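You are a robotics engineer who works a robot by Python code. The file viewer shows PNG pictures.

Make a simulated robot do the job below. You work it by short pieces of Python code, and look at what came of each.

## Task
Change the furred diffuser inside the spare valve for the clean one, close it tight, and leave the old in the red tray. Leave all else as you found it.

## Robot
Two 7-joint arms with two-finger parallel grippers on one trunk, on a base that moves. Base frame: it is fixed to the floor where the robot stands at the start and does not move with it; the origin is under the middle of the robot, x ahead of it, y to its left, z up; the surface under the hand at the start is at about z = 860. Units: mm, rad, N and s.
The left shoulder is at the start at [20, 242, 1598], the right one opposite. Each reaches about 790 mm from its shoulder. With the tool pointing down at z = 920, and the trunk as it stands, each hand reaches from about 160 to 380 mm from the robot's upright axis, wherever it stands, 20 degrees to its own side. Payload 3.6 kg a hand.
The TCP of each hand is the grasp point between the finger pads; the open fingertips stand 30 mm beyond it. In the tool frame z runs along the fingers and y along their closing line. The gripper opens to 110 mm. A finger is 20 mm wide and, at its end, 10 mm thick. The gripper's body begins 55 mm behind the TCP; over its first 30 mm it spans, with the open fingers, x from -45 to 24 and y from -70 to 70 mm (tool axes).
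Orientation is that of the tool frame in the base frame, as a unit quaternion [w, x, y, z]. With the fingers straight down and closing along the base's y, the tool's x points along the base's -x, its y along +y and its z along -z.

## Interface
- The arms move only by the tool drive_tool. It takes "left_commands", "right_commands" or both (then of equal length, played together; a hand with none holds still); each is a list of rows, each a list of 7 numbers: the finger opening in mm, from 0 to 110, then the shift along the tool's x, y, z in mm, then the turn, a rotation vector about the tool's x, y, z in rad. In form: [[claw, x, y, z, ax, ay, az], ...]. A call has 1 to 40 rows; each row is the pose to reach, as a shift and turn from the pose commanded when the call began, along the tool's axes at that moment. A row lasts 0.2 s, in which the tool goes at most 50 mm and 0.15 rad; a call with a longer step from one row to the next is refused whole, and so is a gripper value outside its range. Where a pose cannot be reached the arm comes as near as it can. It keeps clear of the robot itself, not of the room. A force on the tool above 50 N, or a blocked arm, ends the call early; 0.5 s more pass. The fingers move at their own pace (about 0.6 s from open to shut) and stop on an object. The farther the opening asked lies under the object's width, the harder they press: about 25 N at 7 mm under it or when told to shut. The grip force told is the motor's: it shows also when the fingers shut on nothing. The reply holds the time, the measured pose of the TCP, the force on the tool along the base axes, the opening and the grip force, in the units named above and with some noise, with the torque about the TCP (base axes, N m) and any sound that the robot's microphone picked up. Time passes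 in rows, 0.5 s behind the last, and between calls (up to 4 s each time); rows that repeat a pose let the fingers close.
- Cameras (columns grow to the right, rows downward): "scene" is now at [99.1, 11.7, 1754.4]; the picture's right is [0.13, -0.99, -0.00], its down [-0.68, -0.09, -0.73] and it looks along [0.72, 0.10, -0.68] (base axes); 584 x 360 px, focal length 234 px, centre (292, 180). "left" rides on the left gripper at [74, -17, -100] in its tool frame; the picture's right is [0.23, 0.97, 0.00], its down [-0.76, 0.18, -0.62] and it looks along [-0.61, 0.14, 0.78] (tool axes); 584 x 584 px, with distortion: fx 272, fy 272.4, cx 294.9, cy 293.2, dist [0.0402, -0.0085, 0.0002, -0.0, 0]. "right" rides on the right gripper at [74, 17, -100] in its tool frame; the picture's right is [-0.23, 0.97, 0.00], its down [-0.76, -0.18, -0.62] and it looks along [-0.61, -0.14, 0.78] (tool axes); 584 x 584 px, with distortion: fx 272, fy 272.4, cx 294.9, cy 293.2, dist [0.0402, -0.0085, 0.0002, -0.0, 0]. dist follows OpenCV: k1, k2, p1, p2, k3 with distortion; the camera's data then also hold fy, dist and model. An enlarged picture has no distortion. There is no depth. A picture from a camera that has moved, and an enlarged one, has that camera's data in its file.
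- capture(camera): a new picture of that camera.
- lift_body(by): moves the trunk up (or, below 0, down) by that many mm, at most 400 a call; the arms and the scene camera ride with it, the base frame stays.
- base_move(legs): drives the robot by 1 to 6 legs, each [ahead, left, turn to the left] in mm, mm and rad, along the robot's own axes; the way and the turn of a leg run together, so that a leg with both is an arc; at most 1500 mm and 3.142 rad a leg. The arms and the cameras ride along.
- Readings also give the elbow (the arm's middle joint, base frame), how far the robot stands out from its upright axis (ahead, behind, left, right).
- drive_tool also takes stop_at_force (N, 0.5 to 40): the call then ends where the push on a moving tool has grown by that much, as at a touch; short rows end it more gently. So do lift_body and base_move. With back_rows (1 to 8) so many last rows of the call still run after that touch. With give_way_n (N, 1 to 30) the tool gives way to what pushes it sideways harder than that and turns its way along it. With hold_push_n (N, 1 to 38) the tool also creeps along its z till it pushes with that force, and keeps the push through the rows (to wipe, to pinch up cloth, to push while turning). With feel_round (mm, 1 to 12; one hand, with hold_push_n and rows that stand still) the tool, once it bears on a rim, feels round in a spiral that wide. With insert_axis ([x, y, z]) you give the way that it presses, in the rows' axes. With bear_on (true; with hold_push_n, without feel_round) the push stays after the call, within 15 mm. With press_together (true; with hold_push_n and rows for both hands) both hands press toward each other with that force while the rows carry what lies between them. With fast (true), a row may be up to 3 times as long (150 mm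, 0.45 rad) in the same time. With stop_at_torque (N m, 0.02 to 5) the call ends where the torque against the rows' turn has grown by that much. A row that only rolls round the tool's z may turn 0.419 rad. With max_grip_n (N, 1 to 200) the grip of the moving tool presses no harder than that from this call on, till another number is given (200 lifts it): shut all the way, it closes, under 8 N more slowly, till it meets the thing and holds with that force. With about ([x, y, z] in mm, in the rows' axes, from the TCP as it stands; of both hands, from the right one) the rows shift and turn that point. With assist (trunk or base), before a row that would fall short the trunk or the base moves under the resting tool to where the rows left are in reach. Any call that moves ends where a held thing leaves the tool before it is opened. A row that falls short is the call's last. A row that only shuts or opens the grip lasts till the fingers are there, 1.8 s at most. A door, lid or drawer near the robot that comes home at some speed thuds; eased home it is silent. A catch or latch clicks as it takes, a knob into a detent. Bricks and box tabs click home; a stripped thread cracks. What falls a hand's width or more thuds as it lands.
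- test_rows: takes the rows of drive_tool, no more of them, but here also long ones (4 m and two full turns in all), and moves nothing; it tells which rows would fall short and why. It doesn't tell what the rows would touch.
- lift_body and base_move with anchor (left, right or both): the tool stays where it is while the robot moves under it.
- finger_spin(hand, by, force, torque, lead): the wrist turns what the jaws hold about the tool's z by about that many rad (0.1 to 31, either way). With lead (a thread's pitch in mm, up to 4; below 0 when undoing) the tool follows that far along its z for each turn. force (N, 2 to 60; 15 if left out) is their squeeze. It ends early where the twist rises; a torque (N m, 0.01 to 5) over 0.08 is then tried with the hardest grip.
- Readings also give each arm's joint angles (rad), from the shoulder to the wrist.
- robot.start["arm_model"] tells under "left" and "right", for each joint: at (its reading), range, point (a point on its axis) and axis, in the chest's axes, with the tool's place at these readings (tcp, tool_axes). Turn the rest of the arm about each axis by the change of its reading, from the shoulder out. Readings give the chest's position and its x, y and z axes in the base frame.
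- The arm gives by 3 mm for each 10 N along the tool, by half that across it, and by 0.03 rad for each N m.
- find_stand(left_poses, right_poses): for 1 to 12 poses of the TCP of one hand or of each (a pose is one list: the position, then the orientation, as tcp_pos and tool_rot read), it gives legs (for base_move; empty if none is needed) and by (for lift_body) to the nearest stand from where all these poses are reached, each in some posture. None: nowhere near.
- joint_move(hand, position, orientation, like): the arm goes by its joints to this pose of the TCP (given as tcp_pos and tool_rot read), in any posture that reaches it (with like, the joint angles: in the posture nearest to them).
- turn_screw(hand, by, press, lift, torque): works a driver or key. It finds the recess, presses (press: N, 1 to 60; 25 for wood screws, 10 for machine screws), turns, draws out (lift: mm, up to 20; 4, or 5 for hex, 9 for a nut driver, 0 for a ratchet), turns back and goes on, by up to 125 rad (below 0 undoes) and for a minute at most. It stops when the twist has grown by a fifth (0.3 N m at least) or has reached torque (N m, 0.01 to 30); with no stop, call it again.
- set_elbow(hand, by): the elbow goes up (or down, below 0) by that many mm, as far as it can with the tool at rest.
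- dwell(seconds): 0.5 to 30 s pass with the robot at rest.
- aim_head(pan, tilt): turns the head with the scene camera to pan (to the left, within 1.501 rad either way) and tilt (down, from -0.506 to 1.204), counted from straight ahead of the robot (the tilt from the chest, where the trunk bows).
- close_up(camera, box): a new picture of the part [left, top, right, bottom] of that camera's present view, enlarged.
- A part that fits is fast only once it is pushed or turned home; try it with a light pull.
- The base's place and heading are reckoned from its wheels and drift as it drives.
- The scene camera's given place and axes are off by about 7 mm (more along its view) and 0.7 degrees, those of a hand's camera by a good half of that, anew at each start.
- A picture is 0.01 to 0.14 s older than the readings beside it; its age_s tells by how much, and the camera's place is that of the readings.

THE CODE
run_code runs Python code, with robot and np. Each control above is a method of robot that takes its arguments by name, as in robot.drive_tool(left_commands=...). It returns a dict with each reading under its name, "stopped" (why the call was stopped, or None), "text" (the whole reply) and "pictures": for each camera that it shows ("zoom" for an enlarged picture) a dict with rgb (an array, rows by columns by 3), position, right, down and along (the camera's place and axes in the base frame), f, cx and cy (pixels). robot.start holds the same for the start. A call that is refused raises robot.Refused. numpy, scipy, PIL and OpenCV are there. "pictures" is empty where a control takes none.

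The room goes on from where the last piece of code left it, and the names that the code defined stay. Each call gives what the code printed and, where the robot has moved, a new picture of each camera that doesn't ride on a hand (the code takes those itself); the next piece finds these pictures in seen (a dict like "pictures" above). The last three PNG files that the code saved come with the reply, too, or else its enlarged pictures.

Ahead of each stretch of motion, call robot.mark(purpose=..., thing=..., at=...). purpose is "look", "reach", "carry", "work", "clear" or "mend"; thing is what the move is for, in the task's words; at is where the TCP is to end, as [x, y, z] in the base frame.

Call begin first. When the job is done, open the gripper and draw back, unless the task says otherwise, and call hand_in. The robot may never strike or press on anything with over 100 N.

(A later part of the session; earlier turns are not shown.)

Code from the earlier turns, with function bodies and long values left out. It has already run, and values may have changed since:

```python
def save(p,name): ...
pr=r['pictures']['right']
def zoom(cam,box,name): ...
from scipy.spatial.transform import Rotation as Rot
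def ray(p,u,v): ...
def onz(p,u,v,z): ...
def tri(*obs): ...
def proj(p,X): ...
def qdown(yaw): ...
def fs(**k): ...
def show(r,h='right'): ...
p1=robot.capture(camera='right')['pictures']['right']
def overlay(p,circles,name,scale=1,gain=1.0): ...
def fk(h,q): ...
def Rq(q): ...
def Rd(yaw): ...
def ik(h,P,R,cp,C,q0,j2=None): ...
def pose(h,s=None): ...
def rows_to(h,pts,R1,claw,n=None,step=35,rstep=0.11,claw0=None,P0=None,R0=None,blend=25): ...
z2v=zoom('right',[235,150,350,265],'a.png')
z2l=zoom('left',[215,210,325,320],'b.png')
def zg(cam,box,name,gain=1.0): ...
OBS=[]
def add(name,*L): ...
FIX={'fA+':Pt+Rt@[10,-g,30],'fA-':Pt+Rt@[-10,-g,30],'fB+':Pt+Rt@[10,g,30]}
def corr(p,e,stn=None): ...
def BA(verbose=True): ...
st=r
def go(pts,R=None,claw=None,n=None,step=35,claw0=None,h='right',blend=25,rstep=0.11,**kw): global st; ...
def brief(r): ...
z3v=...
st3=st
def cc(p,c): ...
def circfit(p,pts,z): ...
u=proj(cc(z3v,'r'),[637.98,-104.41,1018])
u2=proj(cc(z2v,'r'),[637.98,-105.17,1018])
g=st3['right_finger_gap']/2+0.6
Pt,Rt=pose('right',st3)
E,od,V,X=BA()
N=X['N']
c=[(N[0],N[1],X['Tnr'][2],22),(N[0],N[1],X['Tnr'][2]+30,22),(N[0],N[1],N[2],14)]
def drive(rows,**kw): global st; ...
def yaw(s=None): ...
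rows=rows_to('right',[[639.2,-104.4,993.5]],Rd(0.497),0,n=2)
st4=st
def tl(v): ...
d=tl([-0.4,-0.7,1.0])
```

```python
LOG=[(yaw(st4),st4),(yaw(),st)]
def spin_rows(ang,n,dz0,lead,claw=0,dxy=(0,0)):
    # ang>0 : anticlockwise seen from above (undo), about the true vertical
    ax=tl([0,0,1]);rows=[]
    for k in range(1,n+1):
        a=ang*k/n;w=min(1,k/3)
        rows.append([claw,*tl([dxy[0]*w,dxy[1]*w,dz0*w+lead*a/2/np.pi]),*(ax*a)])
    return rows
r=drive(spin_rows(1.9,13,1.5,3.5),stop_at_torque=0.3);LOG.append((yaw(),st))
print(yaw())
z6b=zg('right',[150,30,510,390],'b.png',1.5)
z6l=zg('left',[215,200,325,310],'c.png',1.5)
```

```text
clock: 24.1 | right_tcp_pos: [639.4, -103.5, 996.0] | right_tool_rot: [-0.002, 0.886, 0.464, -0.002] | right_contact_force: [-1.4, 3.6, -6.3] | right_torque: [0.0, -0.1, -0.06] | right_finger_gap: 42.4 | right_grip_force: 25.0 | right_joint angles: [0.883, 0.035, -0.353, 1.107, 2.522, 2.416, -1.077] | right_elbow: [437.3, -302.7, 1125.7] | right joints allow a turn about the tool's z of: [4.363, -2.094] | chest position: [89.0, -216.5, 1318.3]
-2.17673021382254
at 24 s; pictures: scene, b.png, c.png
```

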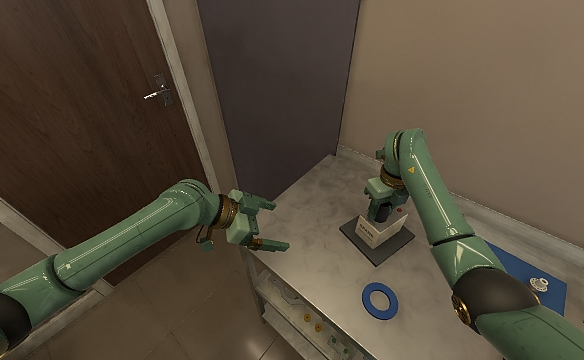

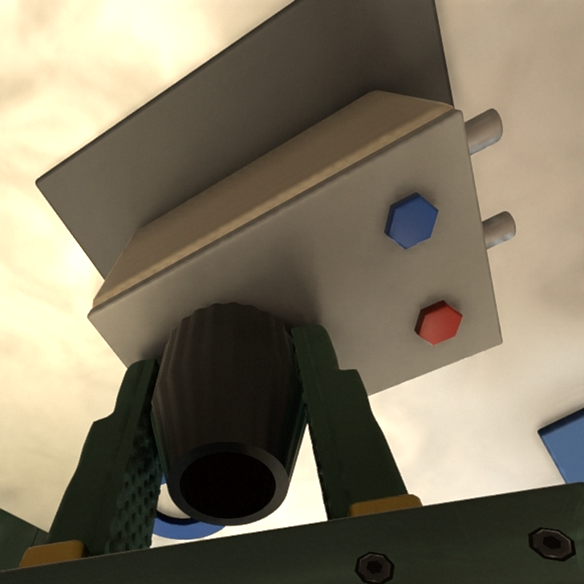

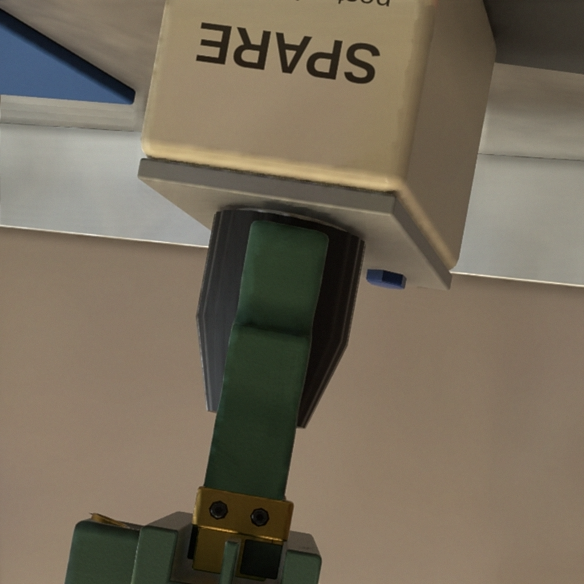

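```python
r=drive(spin_rows(1.85,11,0,3.5),stop_at_torque=0.3);LOG.append((yaw(),st))
print(yaw())
z7b=zg('right',[150,30,510,390],'b.png',1.5)
z7l=zg('left',[215,200,325,310],'c.png',1.5)
```

```text
clock: 26.7 | right_tcp_pos: [639.4, -104.4, 996.2] | right_tool_rot: [-0.001, 0.162, 0.987, -0.005] | right_contact_force: [-3.4, 0.9, -6.8] | right_torque: [0.05, -0.11, 0.0] | right_finger_gap: 42.3 | right_grip_force: 24.8 | right_joint angles: [0.916, 0.103, -0.494, 1.11, 2.7, 2.37, -2.808] | right_elbow: [452.1, -316.5, 1132.2] | right joints allow a turn about the tool's z of: [6.283, -0.175] | chest position: [88.8, -216.8, 1318.2]
-0.32536820115272497
at 27 s; pictures: scene, b.png, c.png
```

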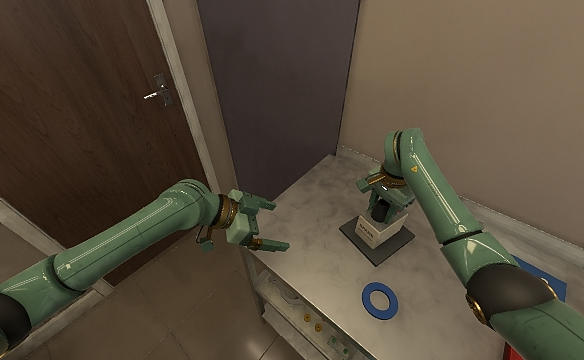

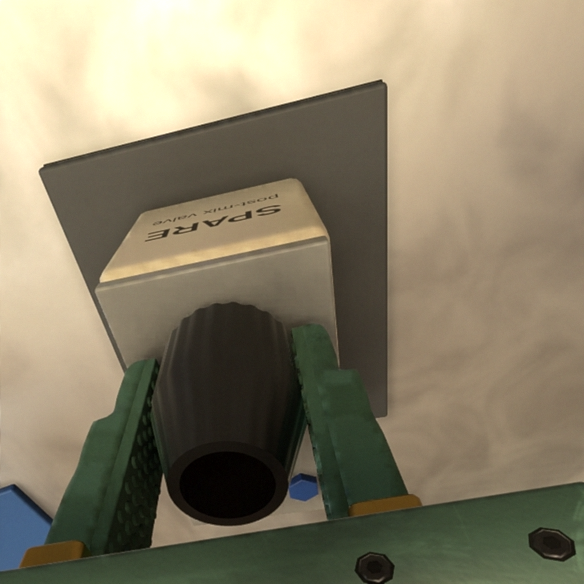

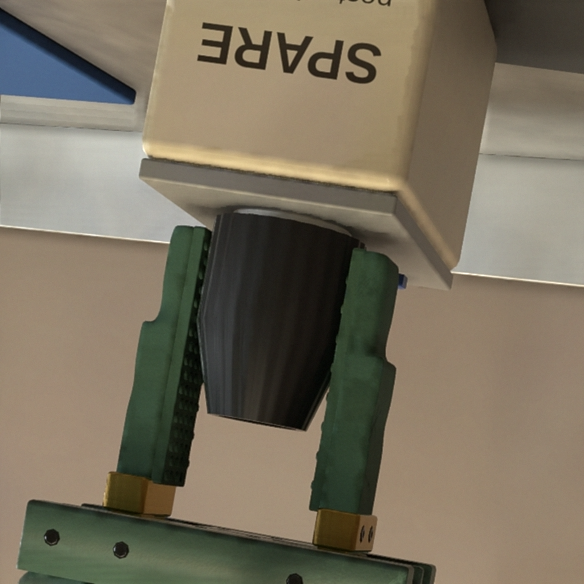

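```python
TOTAL=2*np.pi+yaw()-yaw(st4);print(TOTAL)
d=tl([-0.6,0,-1.8])
rows=[[56,*d,0,0,0]]*2+[[56,*d,0,0,5.4*k/14] for k in range(1,15)]+[[0,*d,0,0,5.4]]*2
r=drive(rows);y0=yaw();print(y0);st8=st
r=drive(spin_rows(2.0,10,1.8,3.5),stop_at_torque=0.3);LOG.append((yaw(),st))
print(yaw())
z8b=zg('right',[150,30,510,390],'b.png',1.5)
z8l=zg('left',[215,200,325,310],'c.png',1.5)
```

```text
5.46494788198018
clock: 31.3 | right_tcp_pos: [638.6, -104.4, 997.1] | right_tool_rot: [-0.005, -0.273, 0.962, -0.003] | right_contact_force: [-2.2, -0.7, 0.0] | right_mean force: [-1.35, -0.73, 1.16] | right_torque: [0.0, 0.05, -0.01] | right_finger_gap: 42.9 | right_grip_force: 24.7 | right_joint angles: [0.862, -0.265, 0.161, 1.098, 1.897, 2.421, 2.136] | right_elbow: [396.9, -238.8, 1126.7] | right joints allow a turn about the tool's z of: [0.873, -5.585] | chest position: [87.7, -217.1, 1314.2]
0.5530107683892262
clock: 33.7 | right_tcp_pos: [639.7, -104.4, 997.0] | right_tool_rot: [0.001, 0.958, -0.288, 0.008] | right_contact_force: [1.1, 1.6, -4.0] | right_torque: [0.02, -0.05, -0.02] | right_finger_gap: 42.9 | right_grip_force: 25.3 | right_joint angles: [0.85, -0.052, -0.209, 1.134, 2.29, 2.466, 0.342] | right_elbow: [421.1, -282.8, 1118.1] | right joints allow a turn about the tool's z of: [2.793, -3.665] | chest position: [89.0, -216.4, 1315.0]
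2.5575087018818943
at 34 s; pictures: scene, b.png, c.png
```

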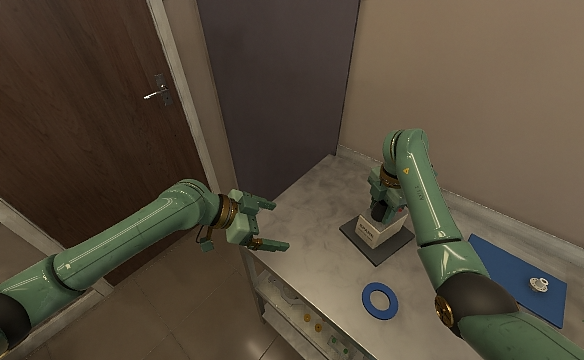

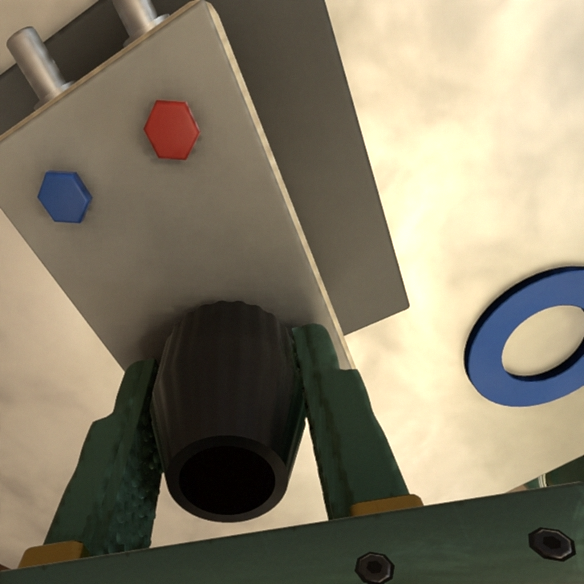

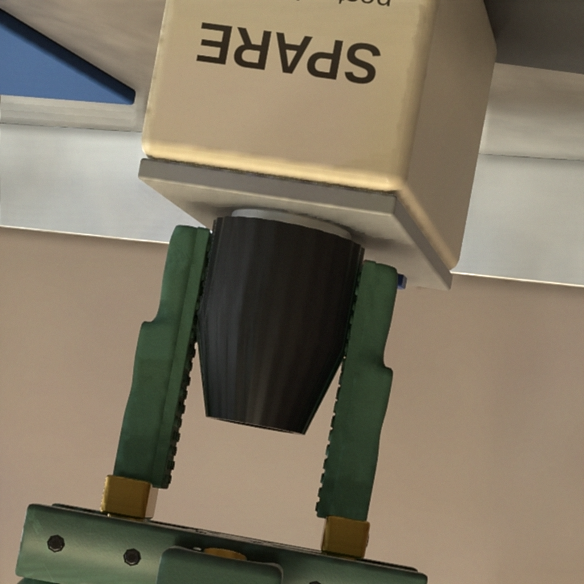

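```python
r=drive(spin_rows(1.7,8,0.8,3.5),stop_at_torque=0.3);LOG.append((yaw(),st));print(yaw())
if r['stopped'] is None and r['right_contact_force'][2]<-2.5:
    r=drive(spin_rows(1.7,8,0.0,3.5),stop_at_torque=0.3);LOG.append((yaw(),st));print(yaw())
z9b=zg('right',[150,30,510,390],'b.png',1.5)
z9l=zg('left',[215,200,325,310],'c.png',1.5)
```

```text
clock: 35.7 | right_tcp_pos: [639.7, -105.3, 997.5] | right_tool_rot: [-0.005, 0.848, 0.53, 0.006] | right_contact_force: [1.1, 3.1, -5.8] | right_torque: [0.02, -0.1, -0.04] | right_finger_gap: 42.9 | right_grip_force: 25.2 | right_joint angles: [0.871, 0.035, -0.342, 1.143, 2.503, 2.431, -1.239] | right_elbow: [437.0, -304.6, 1118.3] | right joints allow a turn about the tool's z of: [4.538, -1.92] | chest position: [89.1, -216.3, 1314.8]
-2.0244104282952904
clock: 37.6 | right_tcp_pos: [638.8, -103.6, 999.7] | right_tool_rot: [-0.006, 0.162, 0.987, 0.0] | right_contact_force: [3.3, 1.6, -7.4] | right_torque: [-0.01, -0.03, -0.01] | right_finger_gap: 42.9 | right_grip_force: 25.3 | right_joint angles: [0.916, 0.103, -0.478, 1.121, 2.688, 2.395, -2.829] | right_elbow: [454.0, -317.6, 1128.8] | right joints allow a turn about the tool's z of: [6.283, -0.175] | chest position: [90.1, -216.6, 1315.5]
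-0.32537790160782526
at 38 s; pictures: scene, b.png, c.png
```

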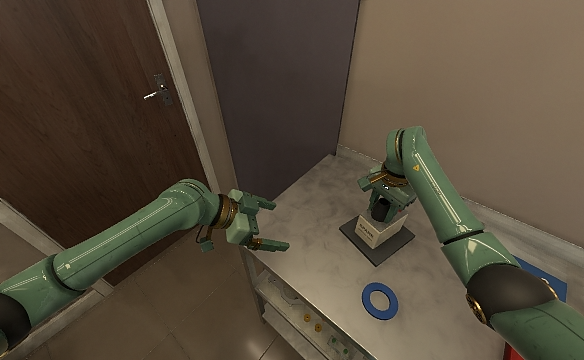

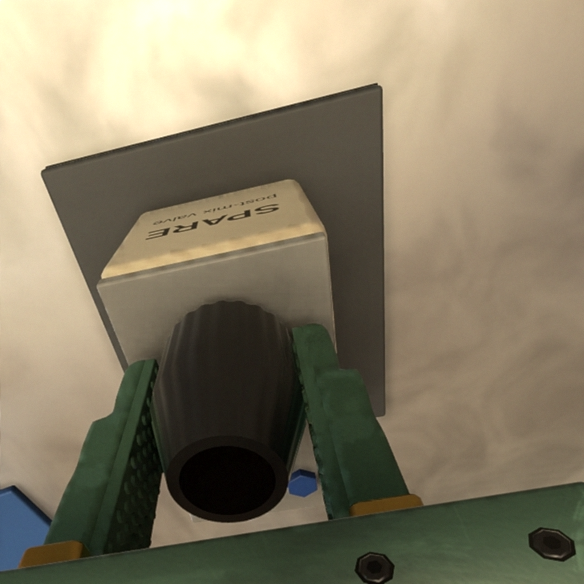

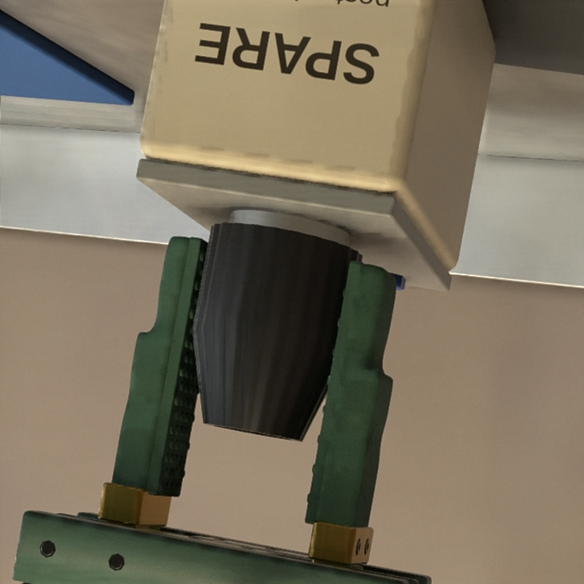

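```python
TOTAL+=5.405
def regrip(back,dz,dxy=(0,0),n=14):
    d=tl([dxy[0],dxy[1],dz])
    return drive([[56,*d,0,0,0]]*2+[[56,*d,0,0,back*k/n] for k in range(1,n+1)]+[[0,*d,0,0,back]]*2)
regrip(5.4,-2.2,(0.3,0));print(yaw());st10=st
for ang,n,dz in ((1.9,9,2.2),(1.7,8,0),(1.7,8,0)):
    r=drive(spin_rows(ang,n,dz,3.5),stop_at_torque=0.3);LOG.append((yaw(),st));TOTAL+=ang;print(yaw(),TOTAL)
    if r['stopped'] is not None or r['right_contact_force'][2]>-2.8:break
z10b=zg('right',[150,30,510,390],'b.png',1.5)
z10l=zg('left',[215,200,325,310],'c.png',1.5)
```

```text
clock: 42.1 | right_tcp_pos: [638.5, -103.9, 999.4] | right_tool_rot: [-0.007, -0.274, 0.962, 0.006] | right_contact_force: [-2.5, 1.5, -0.8] | right_mean force: [-2.31, 1.02, -0.13] | right_torque: [-0.01, -0.04, 0.0] | right_finger_gap: 43.5 | right_grip_force: 25.0 | right_joint angles: [0.866, -0.288, 0.215, 1.115, 1.857, 2.426, 2.096] | right_elbow: [390.7, -238.2, 1127.9] | right joints allow a turn about the tool's z of: [0.873, -5.585] | chest position: [87.2, -216.2, 1315.0]
0.5550296197062676
clock: 44.5 | right_tcp_pos: [640.6, -103.9, 1004.4] | right_tool_rot: [0.008, 0.941, -0.338, 0.004] | right_contact_force: [-0.7, 0.5, -0.8] | right_torque: [0.0, 0.02, -0.03] | right_finger_gap: 43.3 | right_grip_force: 25.5 | right_joint angles: [0.867, -0.073, -0.18, 1.115, 2.217, 2.51, 0.391] | right_elbow: [420.1, -277.6, 1121.8] | right joints allow a turn about the tool's z of: [2.793, -3.665] | chest position: [88.0, -216.3, 1316.4]
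2.4519917750906366 12.769947881980181
at 44 s; pictures: scene, b.png, c.png
```

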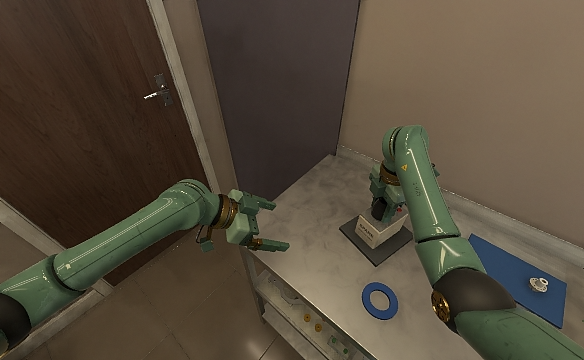

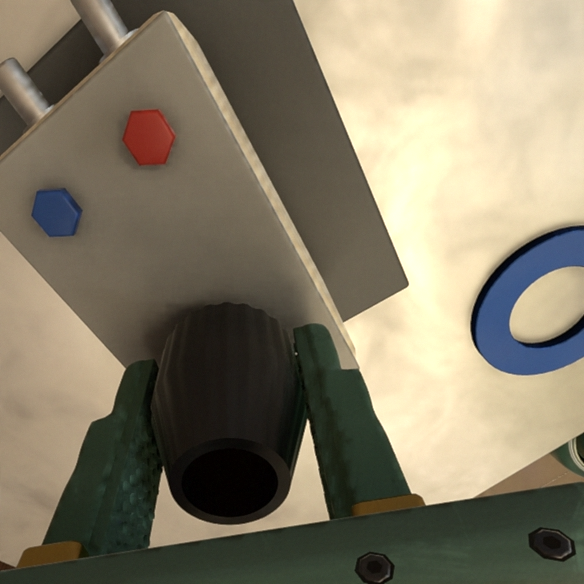

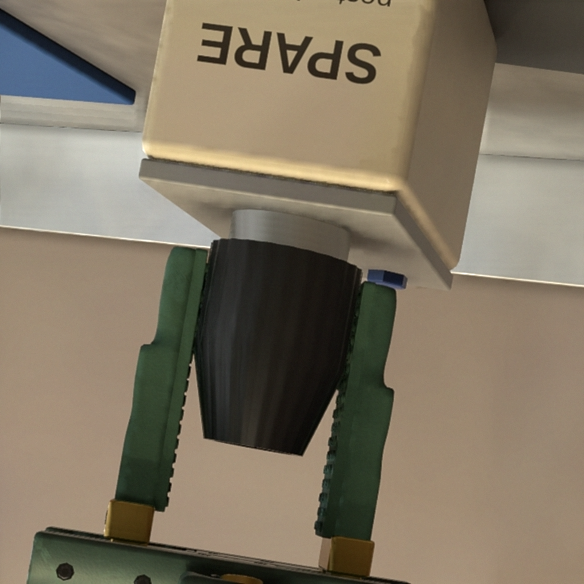

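```python
robot.mark(purpose="carry",thing="nozzle of the spare valve",at=[735,-385,904])
YW=2.45
r=go([[639.3,-104.2,1052]],Rd(YW),0,n=5,stop_at_force=10);st11=st
z11b=zg('right',[200,120,400,320],'a.png',1.5)
z11l=zg('left',[205,215,325,335],'b.png',1.5)
z11s=zg('scene',[340,185,430,250],'c.png',1.3)
```

```text
clock: 46.7 | right_tcp_pos: [636.3, -104.5, 1049.0] | right_tool_rot: [0.004, 0.942, -0.336, -0.001] | right_contact_force: [-0.2, -0.4, -1.4] | right_torque: [0.03, 0.0, 0.02] | right_finger_gap: 43.3 | right_grip_force: 25.1 | right_joint angles: [0.935, 0.012, -0.305, 1.194, 2.187, 2.782, 0.269] | right_elbow: [445.3, -293.7, 1135.4] | right joints allow a turn about the tool's z of: [2.967, -3.665] | chest position: [87.9, -216.3, 1316.4]
at 47 s; pictures: scene, a.png, b.png, c.png
```

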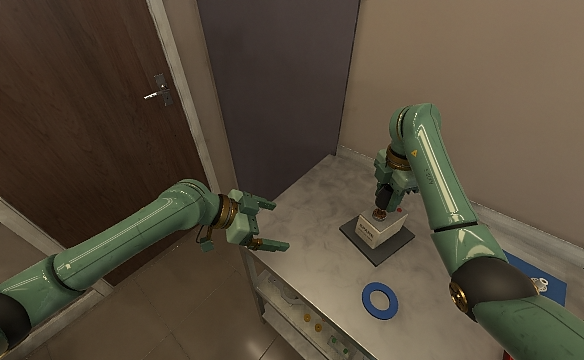

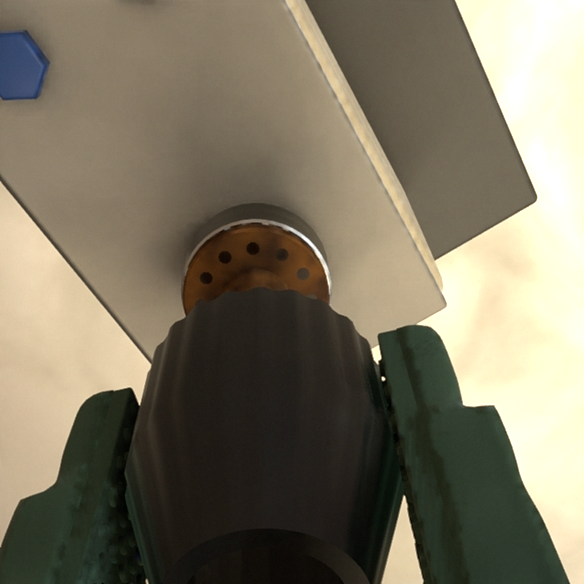

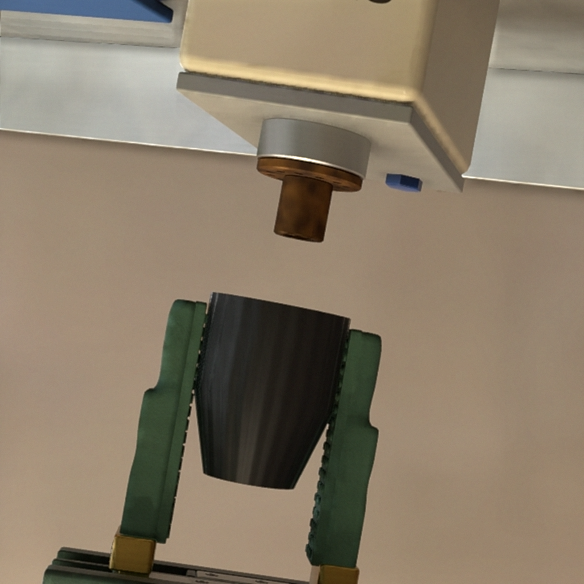

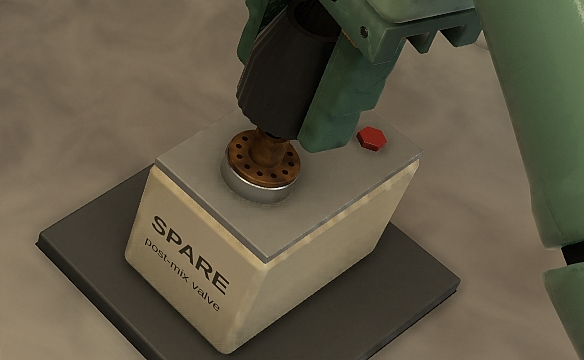

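```python
def onaxis(p,u,v,xy):
    o,d=ray(p,u,v);t=((np.array(xy)-o[:2])@d[:2])/(d[:2]@d[:2]);return o+t*d
NX=np.array([639.1,-104.4])
L=cc(z11l,'l')
for n,a,b in (('stem top',(274,233),(323,239)),('flange top',(257,170),(360,186)),('neck top',(257,160),(366,177)),('neck base',(261,124),(370,141)),('noz bottom',(211,292),(351,318))):
    A=onaxis(L,*a,NX);B=onaxis(L,*b,NX);print(n,(A+B)/2,np.linalg.norm(A-B))
zref=zg('left',[245,225,300,280],'c.png',1.5)
r=go([[690,-255,1030],[735,-385,965],[735,-385,918]],Rd(YW),0,step=34,blend=50);st12=st
p12=robot.capture(camera='right')['pictures']['right']; save(p12,'a.png')
z12l=zg('left',[140,175,260,295],'b.png',1.3)
```

```text
stem top [ 639.29 -103.9   991.78] 15.540589208167544
flange top [ 638.81 -103.72  973.18] 32.778068492728856
neck top [ 638.98 -103.36  970.06] 34.694795286265496
neck base [ 638.51 -104.01  958.62] 34.691560933193664
noz bottom [ 637.64 -104.39 1014.35] 44.62993504257118
clock: 49.4 | right_tcp_pos: [736.9, -387.4, 920.7] | right_tool_rot: [-0.002, 0.94, -0.34, 0.001] | right_contact_force: [0.6, -0.5, 0.4] | right_torque: [-0.04, -0.01, -0.03] | right_finger_gap: 43.3 | right_grip_force: 24.6 | right_joint angles: [0.723, 0.307, 0.276, 0.986, 2.485, 2.105, 0.072] | right_elbow: [449.9, -410.7, 1101.9] | right joints allow a turn about the tool's z of: [3.142, -3.142] | chest position: [88.0, -216.4, 1316.3]
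at 49 s; pictures: scene, c.png, a.png, b.png
```

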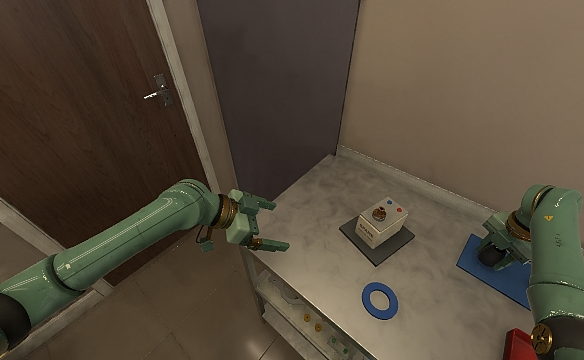

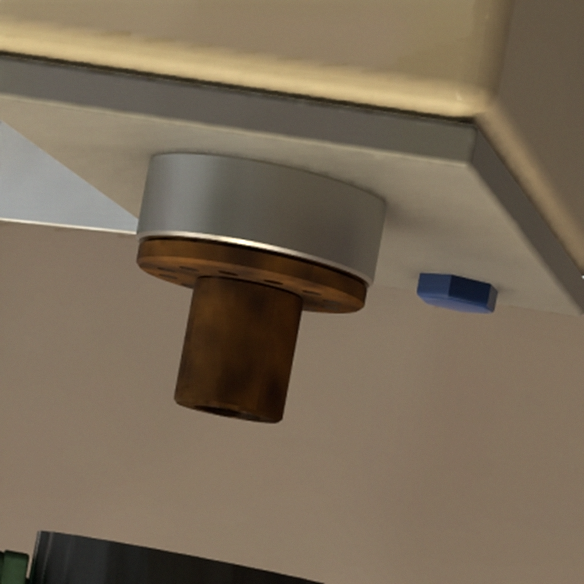

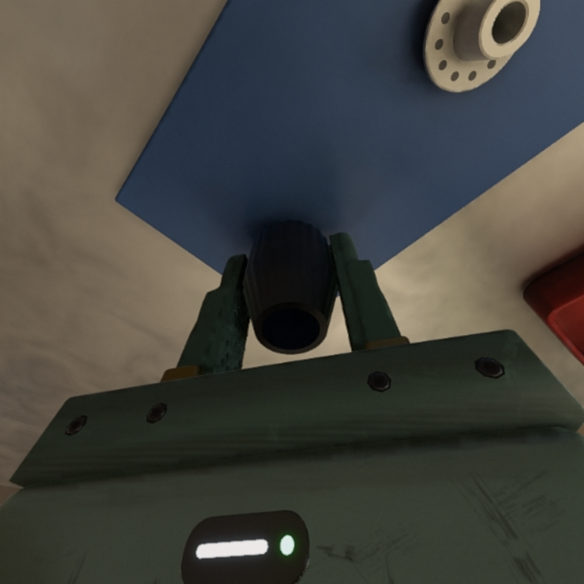

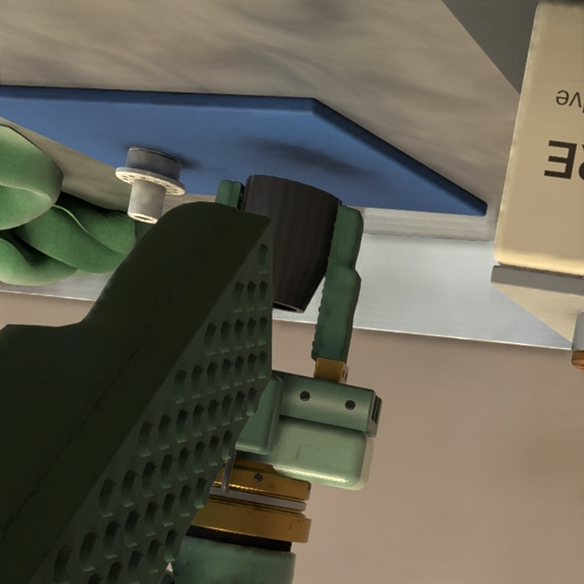

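```python
z12d=zg('right',[410,0,550,140],'a.png')
z12s=zg('scene',[355,192,415,232],'b.png',1.3)
r=drive([[0,*tl([0,0,-z]),0,0,0] for z in (5,10,14,16,17.5,19,20.5,22,23.5)],stop_at_force=3);st13=st
```

```text
clock: 51.3 | right_tcp_pos: [735.2, -384.7, 902.3] | right_tool_rot: [-0.002, 0.94, -0.34, 0.0] | right_contact_force: [0.2, -0.3, -0.1] | right_torque: [0.03, 0.02, 0.03] | right_finger_gap: 43.3 | right_grip_force: 24.8 | right_joint angles: [0.737, 0.26, 0.36, 0.925, 2.44, 2.016, 0.075] | right_elbow: [447.5, -402.8, 1100.0] | right joints allow a turn about the tool's z of: [3.142, -3.316] | chest position: [87.7, -216.5, 1316.6] | stopped in row 7 (right hand): the force on the tool changed by as much as was asked; the commanded pose now lies on the row's line, as far along as the tool got
at 51 s; pictures: scene, a.png, b.png
```

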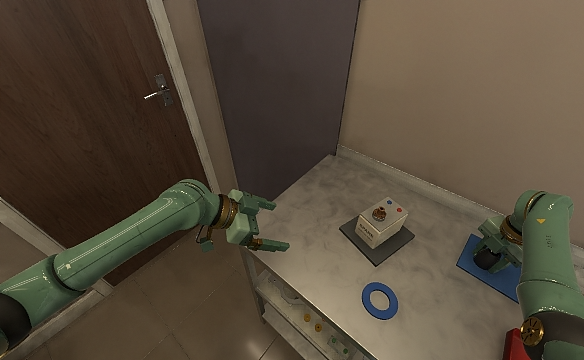

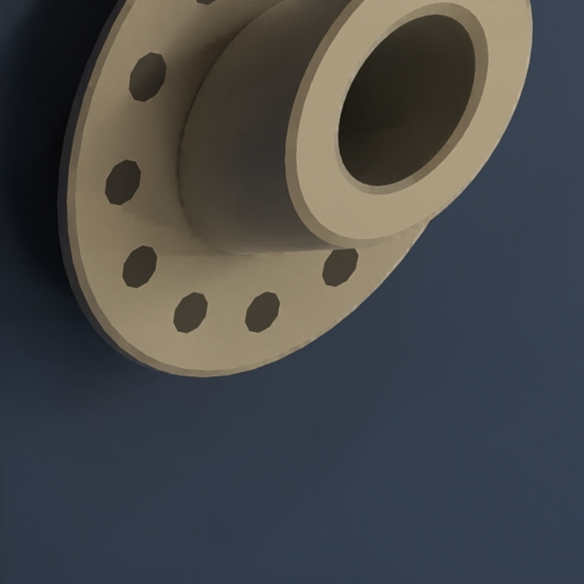

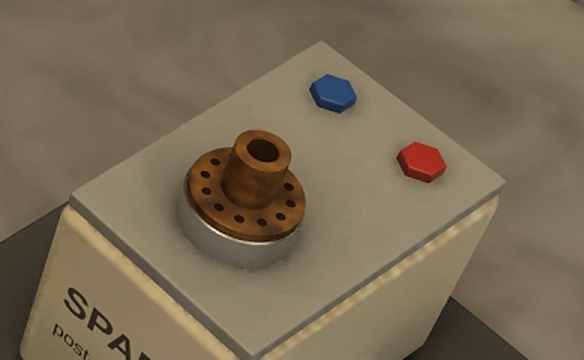

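```python
z13b=zg('right',[150,30,510,390],'c.png',1.5)
NOZ=np.array(st13['right_tcp_pos'])
robot.mark(purpose="clear",thing="nozzle of the spare valve",at=[735,-385,902])
drive([[62,0,0,0,0,0,0]])
robot.mark(purpose="reach",thing="furred diffuser",at=[639,-104.3,1006])
rows=rows_to('right',[[735.2,-384.7,1000],[690,-255,1036],[639,-104.3,1036]],Rd(YW),62,step=34,blend=40)
for i,w in enumerate(rows): w[0]=float(np.interp(i,[4,len(rows)-2],[62,36]))
print(robot.test_rows(right_commands=rows)['text'])
r=drive(rows);st14=st
z14r=zg('right',[215,150,365,300],'a.png',1.5)
z14l=zg('left',[215,215,315,315],'b.png',1.5)
```

```text
clock: 51.9 | right_tcp_pos: [735.5, -384.6, 901.8] | right_tool_rot: [-0.001, 0.94, -0.34, 0.0] | right_contact_force: [0.3, 1.0, 0.3] | right_mean force: [0.21, 0.27, -0.2] | right_torque: [0.0, -0.01, -0.01] | right_finger_gap: 62.4 | right_grip_force: 0.0 | right_joint angles: [0.738, 0.26, 0.361, 0.922, 2.44, 2.012, 0.077] | right_elbow: [447.5, -402.8, 1100.0] | right joints allow a turn about the tool's z of: [3.142, -3.316] | chest position: [87.8, -216.5, 1316.6]
every row is in reach
clock: 54.9 | right_tcp_pos: [639.5, -105.0, 1035.5] | right_tool_rot: [-0.001, 0.942, -0.337, 0.003] | right_contact_force: [1.1, 0.3, 0.5] | right_torque: [0.03, -0.01, -0.02] | right_finger_gap: 35.8 | right_grip_force: 0.0 | right_joint angles: [0.895, -0.063, -0.183, 1.18, 2.105, 2.69, 0.255] | right_elbow: [429.5, -281.5, 1128.0] | right joints allow a turn about the tool's z of: [2.967, -3.665] | chest position: [88.8, -216.4, 1317.8]
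at 55 s; pictures: scene, c.png, a.png, b.png
```

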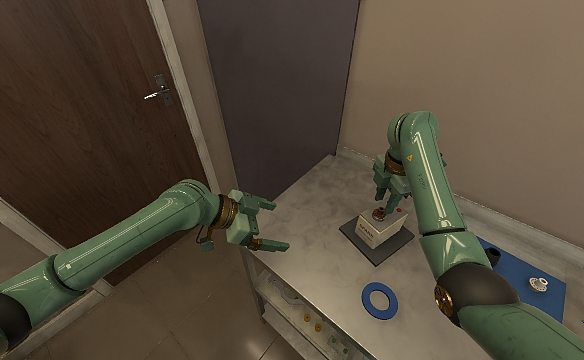

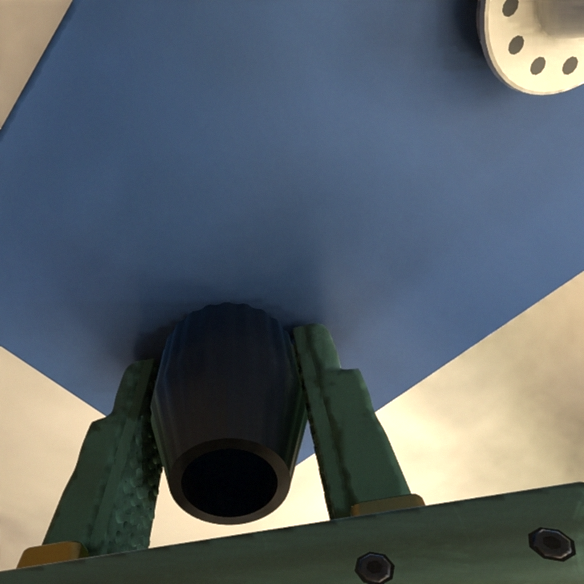

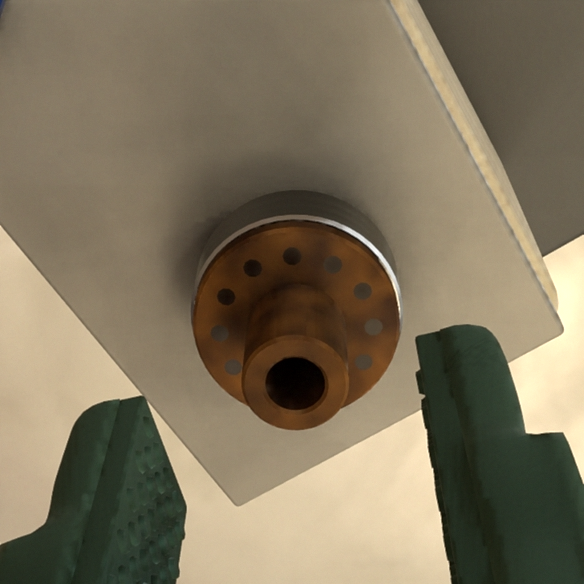

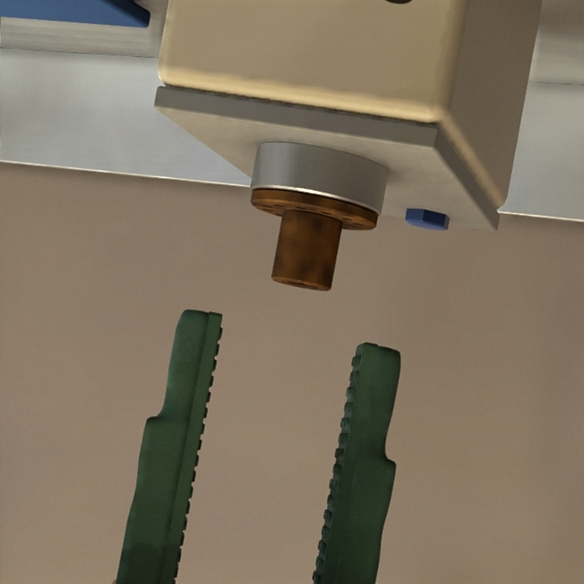

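```python
print(circfit(cc(z14r,'r'),[(242,382),(349,382),(296,335),(296,430)],991.8),circfit(cc(z14r,'r'),[(191.5,320),(401,320),(296,224)],973.2))
add('O',('r',14,z14r,296,384),('l',2,z14l,301,284),('s',12,z12s,263,150))
add('Tfl',('r',14,z14r,-999,-999)) if False else None
add('Tnl',('r',14,z14r,238,507));add('Tnr',('r',14,z14r,564,331));add('D',('r',12,z12d,412,100))
E,od,V,X=BA()
O=X['O']
r=go([[O[0],O[1],1005.5]],Rd(YW),28,n=4,claw0=36)
z15l=zg('left',[235,215,305,285],'b.png',1.5)
z15r=zg('right',[215,170,365,320],'a.png',1.5)
```

```text
(array([ 638.55, -104.88]), np.float64(8.094706037932026)) (array([ 638.84, -105.15]), np.float64(17.221272653908613))
rms 0.7197519097531849 odo [-1.62 -1.96  7.9 ]
r [ 1.87 -3.73  0.58] [0.18 0.09 0.26]
l [-3.62 -1.73 -2.09] [0.03 0.11 0.11]
s [-4.98 -1.85  5.89] [ 0.09 -0.29 -0.19]
D [ 738.43 -497.57  900.37]
Mfl [ 827.42 -347.62  865.79]
Mfr [ 799.2  -565.88  865.83]
N [ 639.34 -104.6  1015.09]
O [ 639.34 -104.24  991.59]
Pfl [768.47 -72.76 869.25]
Pfr [ 716.6  -212.55  869.29]
Pnl [609.31 -13.97 869.32]
Pnr [ 557.57 -154.2   869.18]
Tfl [729.16 -99.6  957.95]
Tfr [ 704.53 -166.66  958.03]
Tnl [621.02 -59.78 957.91]
Tnr [ 596.1  -126.93  957.67]
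blue [ 705.79 -111.43  962.52]
red [ 694.38 -143.44  961.72]
ring [ 478.02 -194.29  863.35]
out ('N', 'l', 1) [-1.1   2.74]
out ('Tnr', 'r', 2) [-2.03  0.51]
out ('Tnl', 'r', 1) [0.92 2.18]
out ('Pnr', 'r', 2) [ 0.24 -2.86]
out ('Pnl', 'l', 2) [-1.45 -2.61]
out ('ring', 'l', 2) [2.23 0.33]
out ('gA+', 'r', 3) [-2.33 -1.97]
out ('O', 'l', 2) [-3.04 -0.35]
clock: 56.1 | right_tcp_pos: [639.2, -104.1, 1006.1] | right_tool_rot: [-0.001, 0.94, -0.34, 0.001] | right_contact_force: [-0.4, -0.6, -0.7] | right_torque: [0.0, 0.01, 0.0] | right_finger_gap: 27.7 | right_grip_force: 0.1 | right_joint angles: [0.853, -0.12, -0.091, 1.133, 2.128, 2.512, 0.335] | right_elbow: [413.3, -269.8, 1119.5] | right joints allow a turn about the tool's z of: [2.793, -3.665] | chest position: [88.7, -216.3, 1317.8]
at 56 s; pictures: scene, b.png, a.png
```

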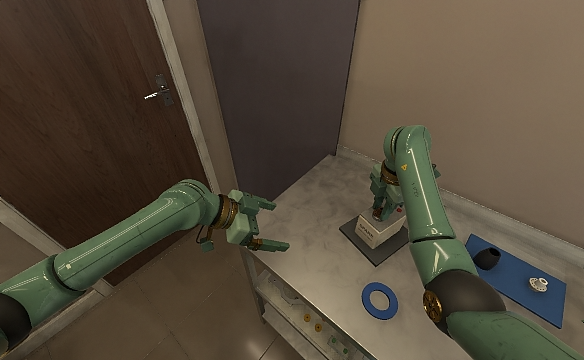

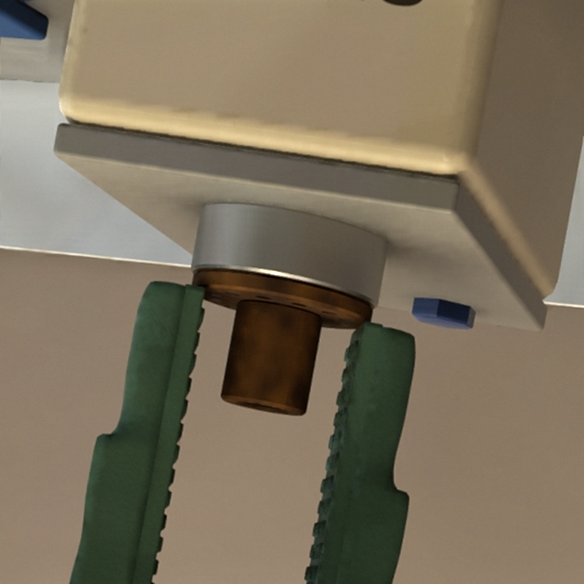

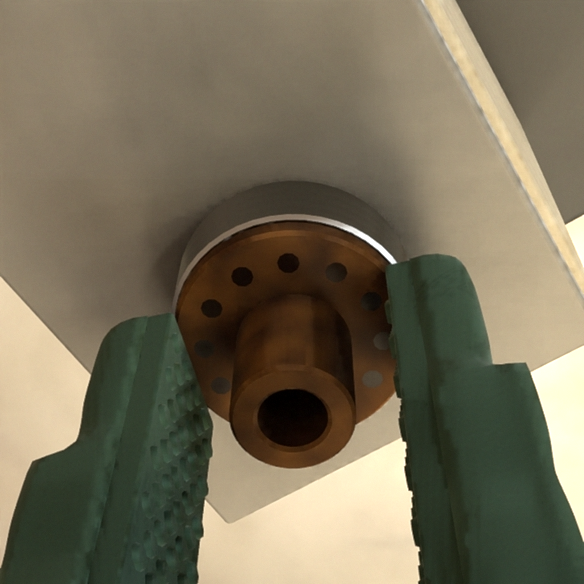

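```python
drive([[0,0,0,0,0,0,0]]);st16=st
z16r=zg('right',[215,170,365,320],'a.png',1.5)
z16l=zg('left',[235,215,305,285],'b.png',1.5)
robot.mark(purpose="work",thing="furred diffuser",at=[639.2,-104.2,1034])
r=drive([[0,*tl([0,0,z]),0,0,0] for z in (2,4,6,9,13,18,23,28)],stop_at_force=25);st17=st
z17l=zg('left',[235,215,305,285],'c.png',1.5)
```

```text
clock: 56.7 | right_tcp_pos: [638.8, -104.2, 1006.1] | right_tool_rot: [-0.001, 0.94, -0.34, 0.001] | right_contact_force: [-1.1, 0.1, 0.9] | right_mean force: [0.14, 0.18, 1.25] | right_torque: [0.0, 0.03, 0.0] | right_finger_gap: 13.9 | right_grip_force: 25.0 | right_joint angles: [0.852, -0.12, -0.091, 1.134, 2.126, 2.513, 0.333] | right_elbow: [413.3, -269.8, 1119.5] | right joints allow a turn about the tool's z of: [2.793, -3.665] | chest position: [88.5, -216.3, 1317.8]
clock: 58.7 | right_tcp_pos: [640.2, -103.4, 1033.3] | right_tool_rot: [0.001, 0.94, -0.34, -0.001] | right_contact_force: [0.6, 0.3, -1.5] | right_torque: [0.0, 0.02, -0.04] | right_finger_gap: 13.9 | right_grip_force: 24.8 | right_joint angles: [0.897, -0.079, -0.155, 1.161, 2.087, 2.672, 0.253] | right_elbow: [429.8, -274.9, 1131.2] | right joints allow a turn about the tool's z of: [2.793, -3.665] | chest position: [88.7, -216.2, 1317.8]
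at 59 s; pictures: scene, a.png, b.png, c.png
```

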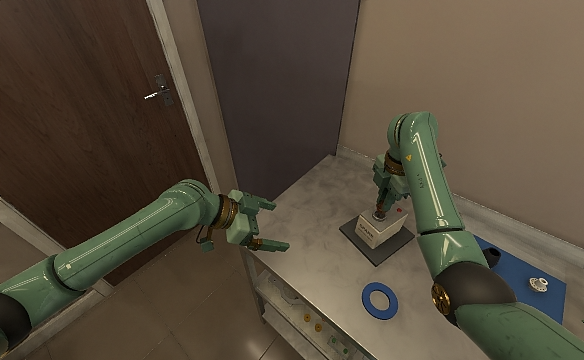

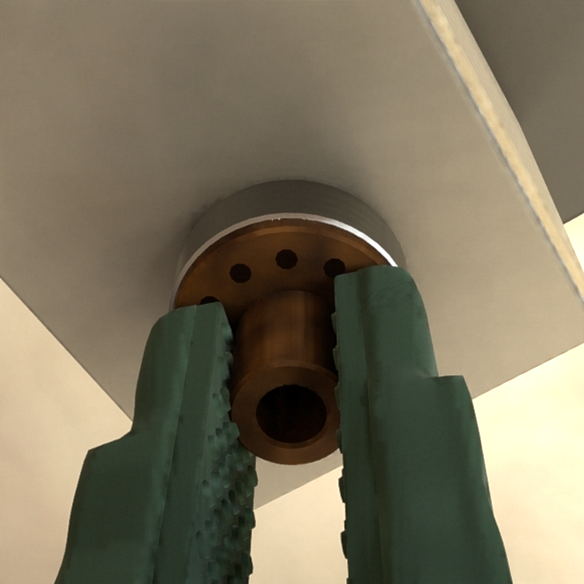

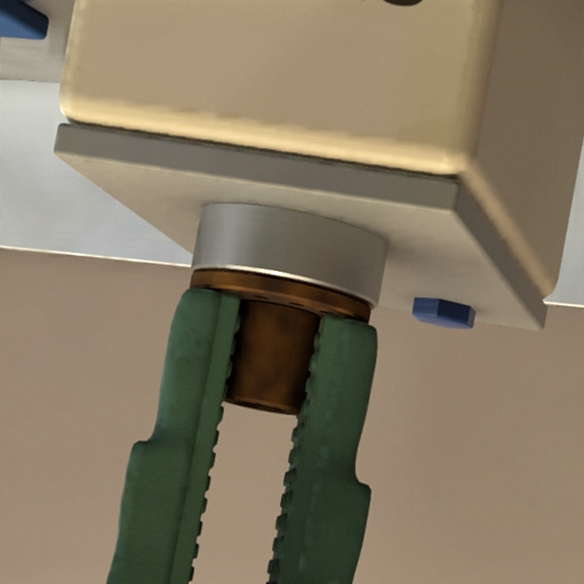

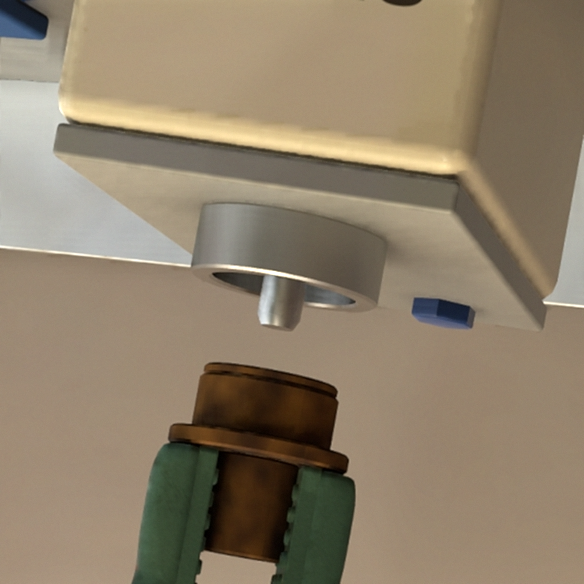

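```python
def from0(P): return Rot.from_euler('z',-od[2]).apply(np.array(P)-[od[0],od[1],0])
cs=np.array([from0(onz(cc(pr,'r'),u,v,880)) for u,v in [(78,214),(166,200),(196,259),(117,270)]]);print(cs,cs.mean(0))
print(onz(cc(p1,'r'),108,91,880),onz(cc(p12,'r'),528,297,880))
TR=cs.mean(0)+[8,12,0]
rows=rows_to('right',[[625,-290,1015],[TR[0],TR[1],980],[TR[0],TR[1],924]],Rd(YW-0.3),0,step=34,blend=45)
print(robot.test_rows(right_commands=rows)['text'])
```

```text
[[ 472.71 -593.3   880.  ]
 [ 483.9  -446.94  880.  ]
 [ 592.54 -450.88  880.  ]
 [ 580.25 -601.62  880.  ]] [ 532.35 -523.18  880.  ]
[ 586.7  -450.13  880.  ] [ 599.17 -450.45  880.  ]
every row is in reach
at 59 s; pictures: scene
```

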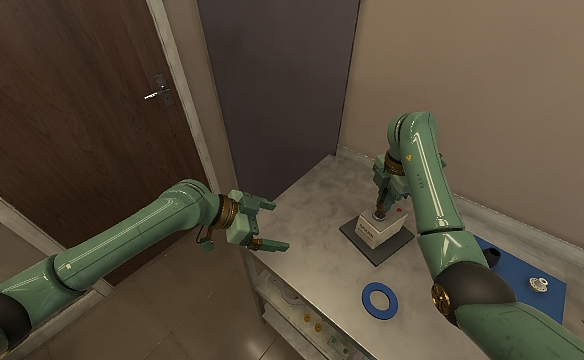

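```python
robot.mark(purpose="carry",thing="furred diffuser",at=[float(TR[0]),float(TR[1]),910])
r=go([[625,-290,1020],[TR[0],TR[1],980],[TR[0],TR[1],924]],Rd(YW),0,step=34,blend=45);st18=st
p18=robot.capture(camera='right')['pictures']['right']; save(p18,'a.png')
z18l=zg('left',[0,125,140,265],'b.png',1.3)
z18s=zg('scene',[355,192,415,232],'c.png',1.3)
```

```text
clock: 62.0 | right_tcp_pos: [537.0, -510.7, 924.1] | right_tool_rot: [0.0, 0.94, -0.34, -0.001] | right_contact_force: [0.1, -0.5, 0.7] | right_torque: [0.0, 0.0, 0.0] | right_finger_gap: 13.9 | right_grip_force: 25.2 | right_joint angles: [-0.133, 0.428, 0.497, 1.941, 2.655, 2.503, -0.075] | right_elbow: [260.4, -559.3, 1036.3] | right joints allow a turn about the tool's z of: [4.014, -3.142] | chest position: [88.5, -217.3, 1316.4]
at 62 s; pictures: scene, a.png, b.png, c.png
```

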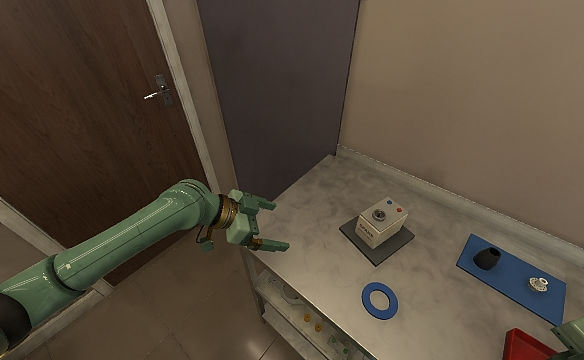

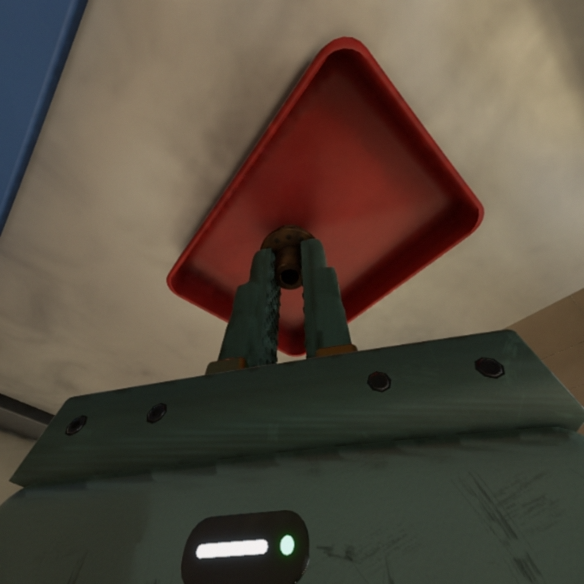

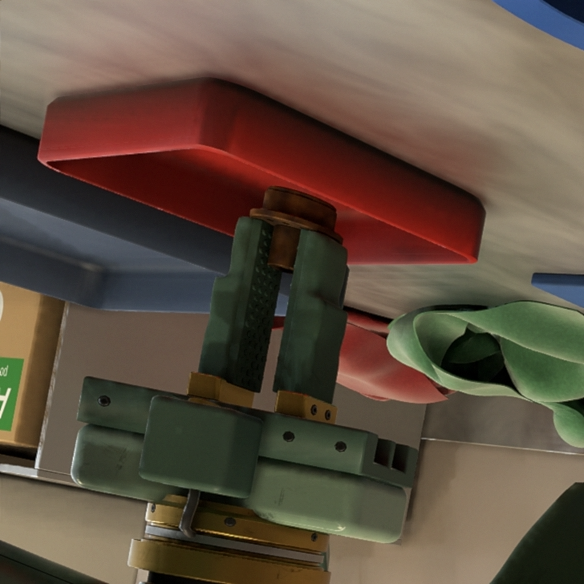

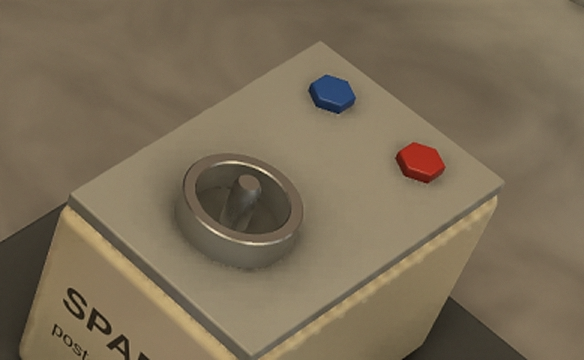

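```python
r=drive([[0,*tl([0,0,-z]),0,0,0] for z in (5,9,12,13.5,15,16.5,18,19.5,21,22.5)],stop_at_force=3);st19=st
if r['stopped']:
    robot.mark(purpose="clear",thing="furred diffuser",at=list(st['right_tcp_pos']))
    drive([[36,0,0,0,0,0,0]])
    D=X['D'];P=pose('right')[0]
    robot.mark(purpose="reach",thing="clean diffuser",at=[738,-497,915])
    r=go([[P[0],P[1],962],[737.5,-496.5,962],[737.5,-496.5,945]],Rd(YW),36,step=32,blend=28);st20=st
    z20r=zg('right',[215,150,365,300],'a.png',1.2)
    z20l=zg('left',[135,180,205,250],'b.png',1.3)
    z20t=zg('left',[0,125,140,265],'c.png',1.3)
```

```text
clock: 63.8 | right_tcp_pos: [538.6, -511.8, 909.5] | right_tool_rot: [0.0, 0.94, -0.34, -0.001] | right_contact_force: [0.8, 0.7, 0.8] | right_torque: [-0.02, -0.03, 0.01] | right_finger_gap: 13.9 | right_grip_force: 25.3 | right_joint angles: [-0.103, 0.36, 0.524, 1.906, 2.592, 2.477, -0.134] | right_elbow: [259.9, -538.2, 1029.5] | right joints allow a turn about the tool's z of: [4.014, -3.142] | chest position: [88.4, -217.1, 1316.2] | stopped in row 7 (right hand): the force on the tool changed by as much as was asked; the commanded pose now lies on the row's line, as far along as the tool got
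clock: 64.3 | right_tcp_pos: [538.8, -512.4, 909.7] | right_tool_rot: [0.0, 0.94, -0.34, -0.001] | right_contact_force: [-0.1, -0.4, 0.2] | right_mean force: [-0.01, -0.06, -0.01] | right_torque: [0.01, 0.0, 0.01] | right_finger_gap: 36.0 | right_grip_force: 0.0 | right_joint angles: [-0.105, 0.358, 0.525, 1.908, 2.592, 2.475, -0.134] | right_elbow: [261.4, -540.7, 1028.0] | right joints allow a turn about the tool's z of: [4.014, -3.142] | chest position: [88.5, -217.2, 1316.2]
clock: 66.4 | right_tcp_pos: [736.5, -497.3, 946.9] | right_tool_rot: [-0.001, 0.941, -0.34, -0.003] | right_contact_force: [0.3, -0.8, 0.1] | right_torque: [-0.04, 0.01, 0.02] | right_finger_gap: 36.0 | right_grip_force: 0.1 | right_joint angles: [0.679, 0.457, 0.431, 1.026, 2.433, 2.227, -0.201] | right_elbow: [449.7, -464.5, 1107.1] | right joints allow a turn about the tool's z of: [3.491, -2.967] | chest position: [88.6, -217.2, 1316.0]
at 66 s; pictures: scene, a.png, b.png, c.png
```

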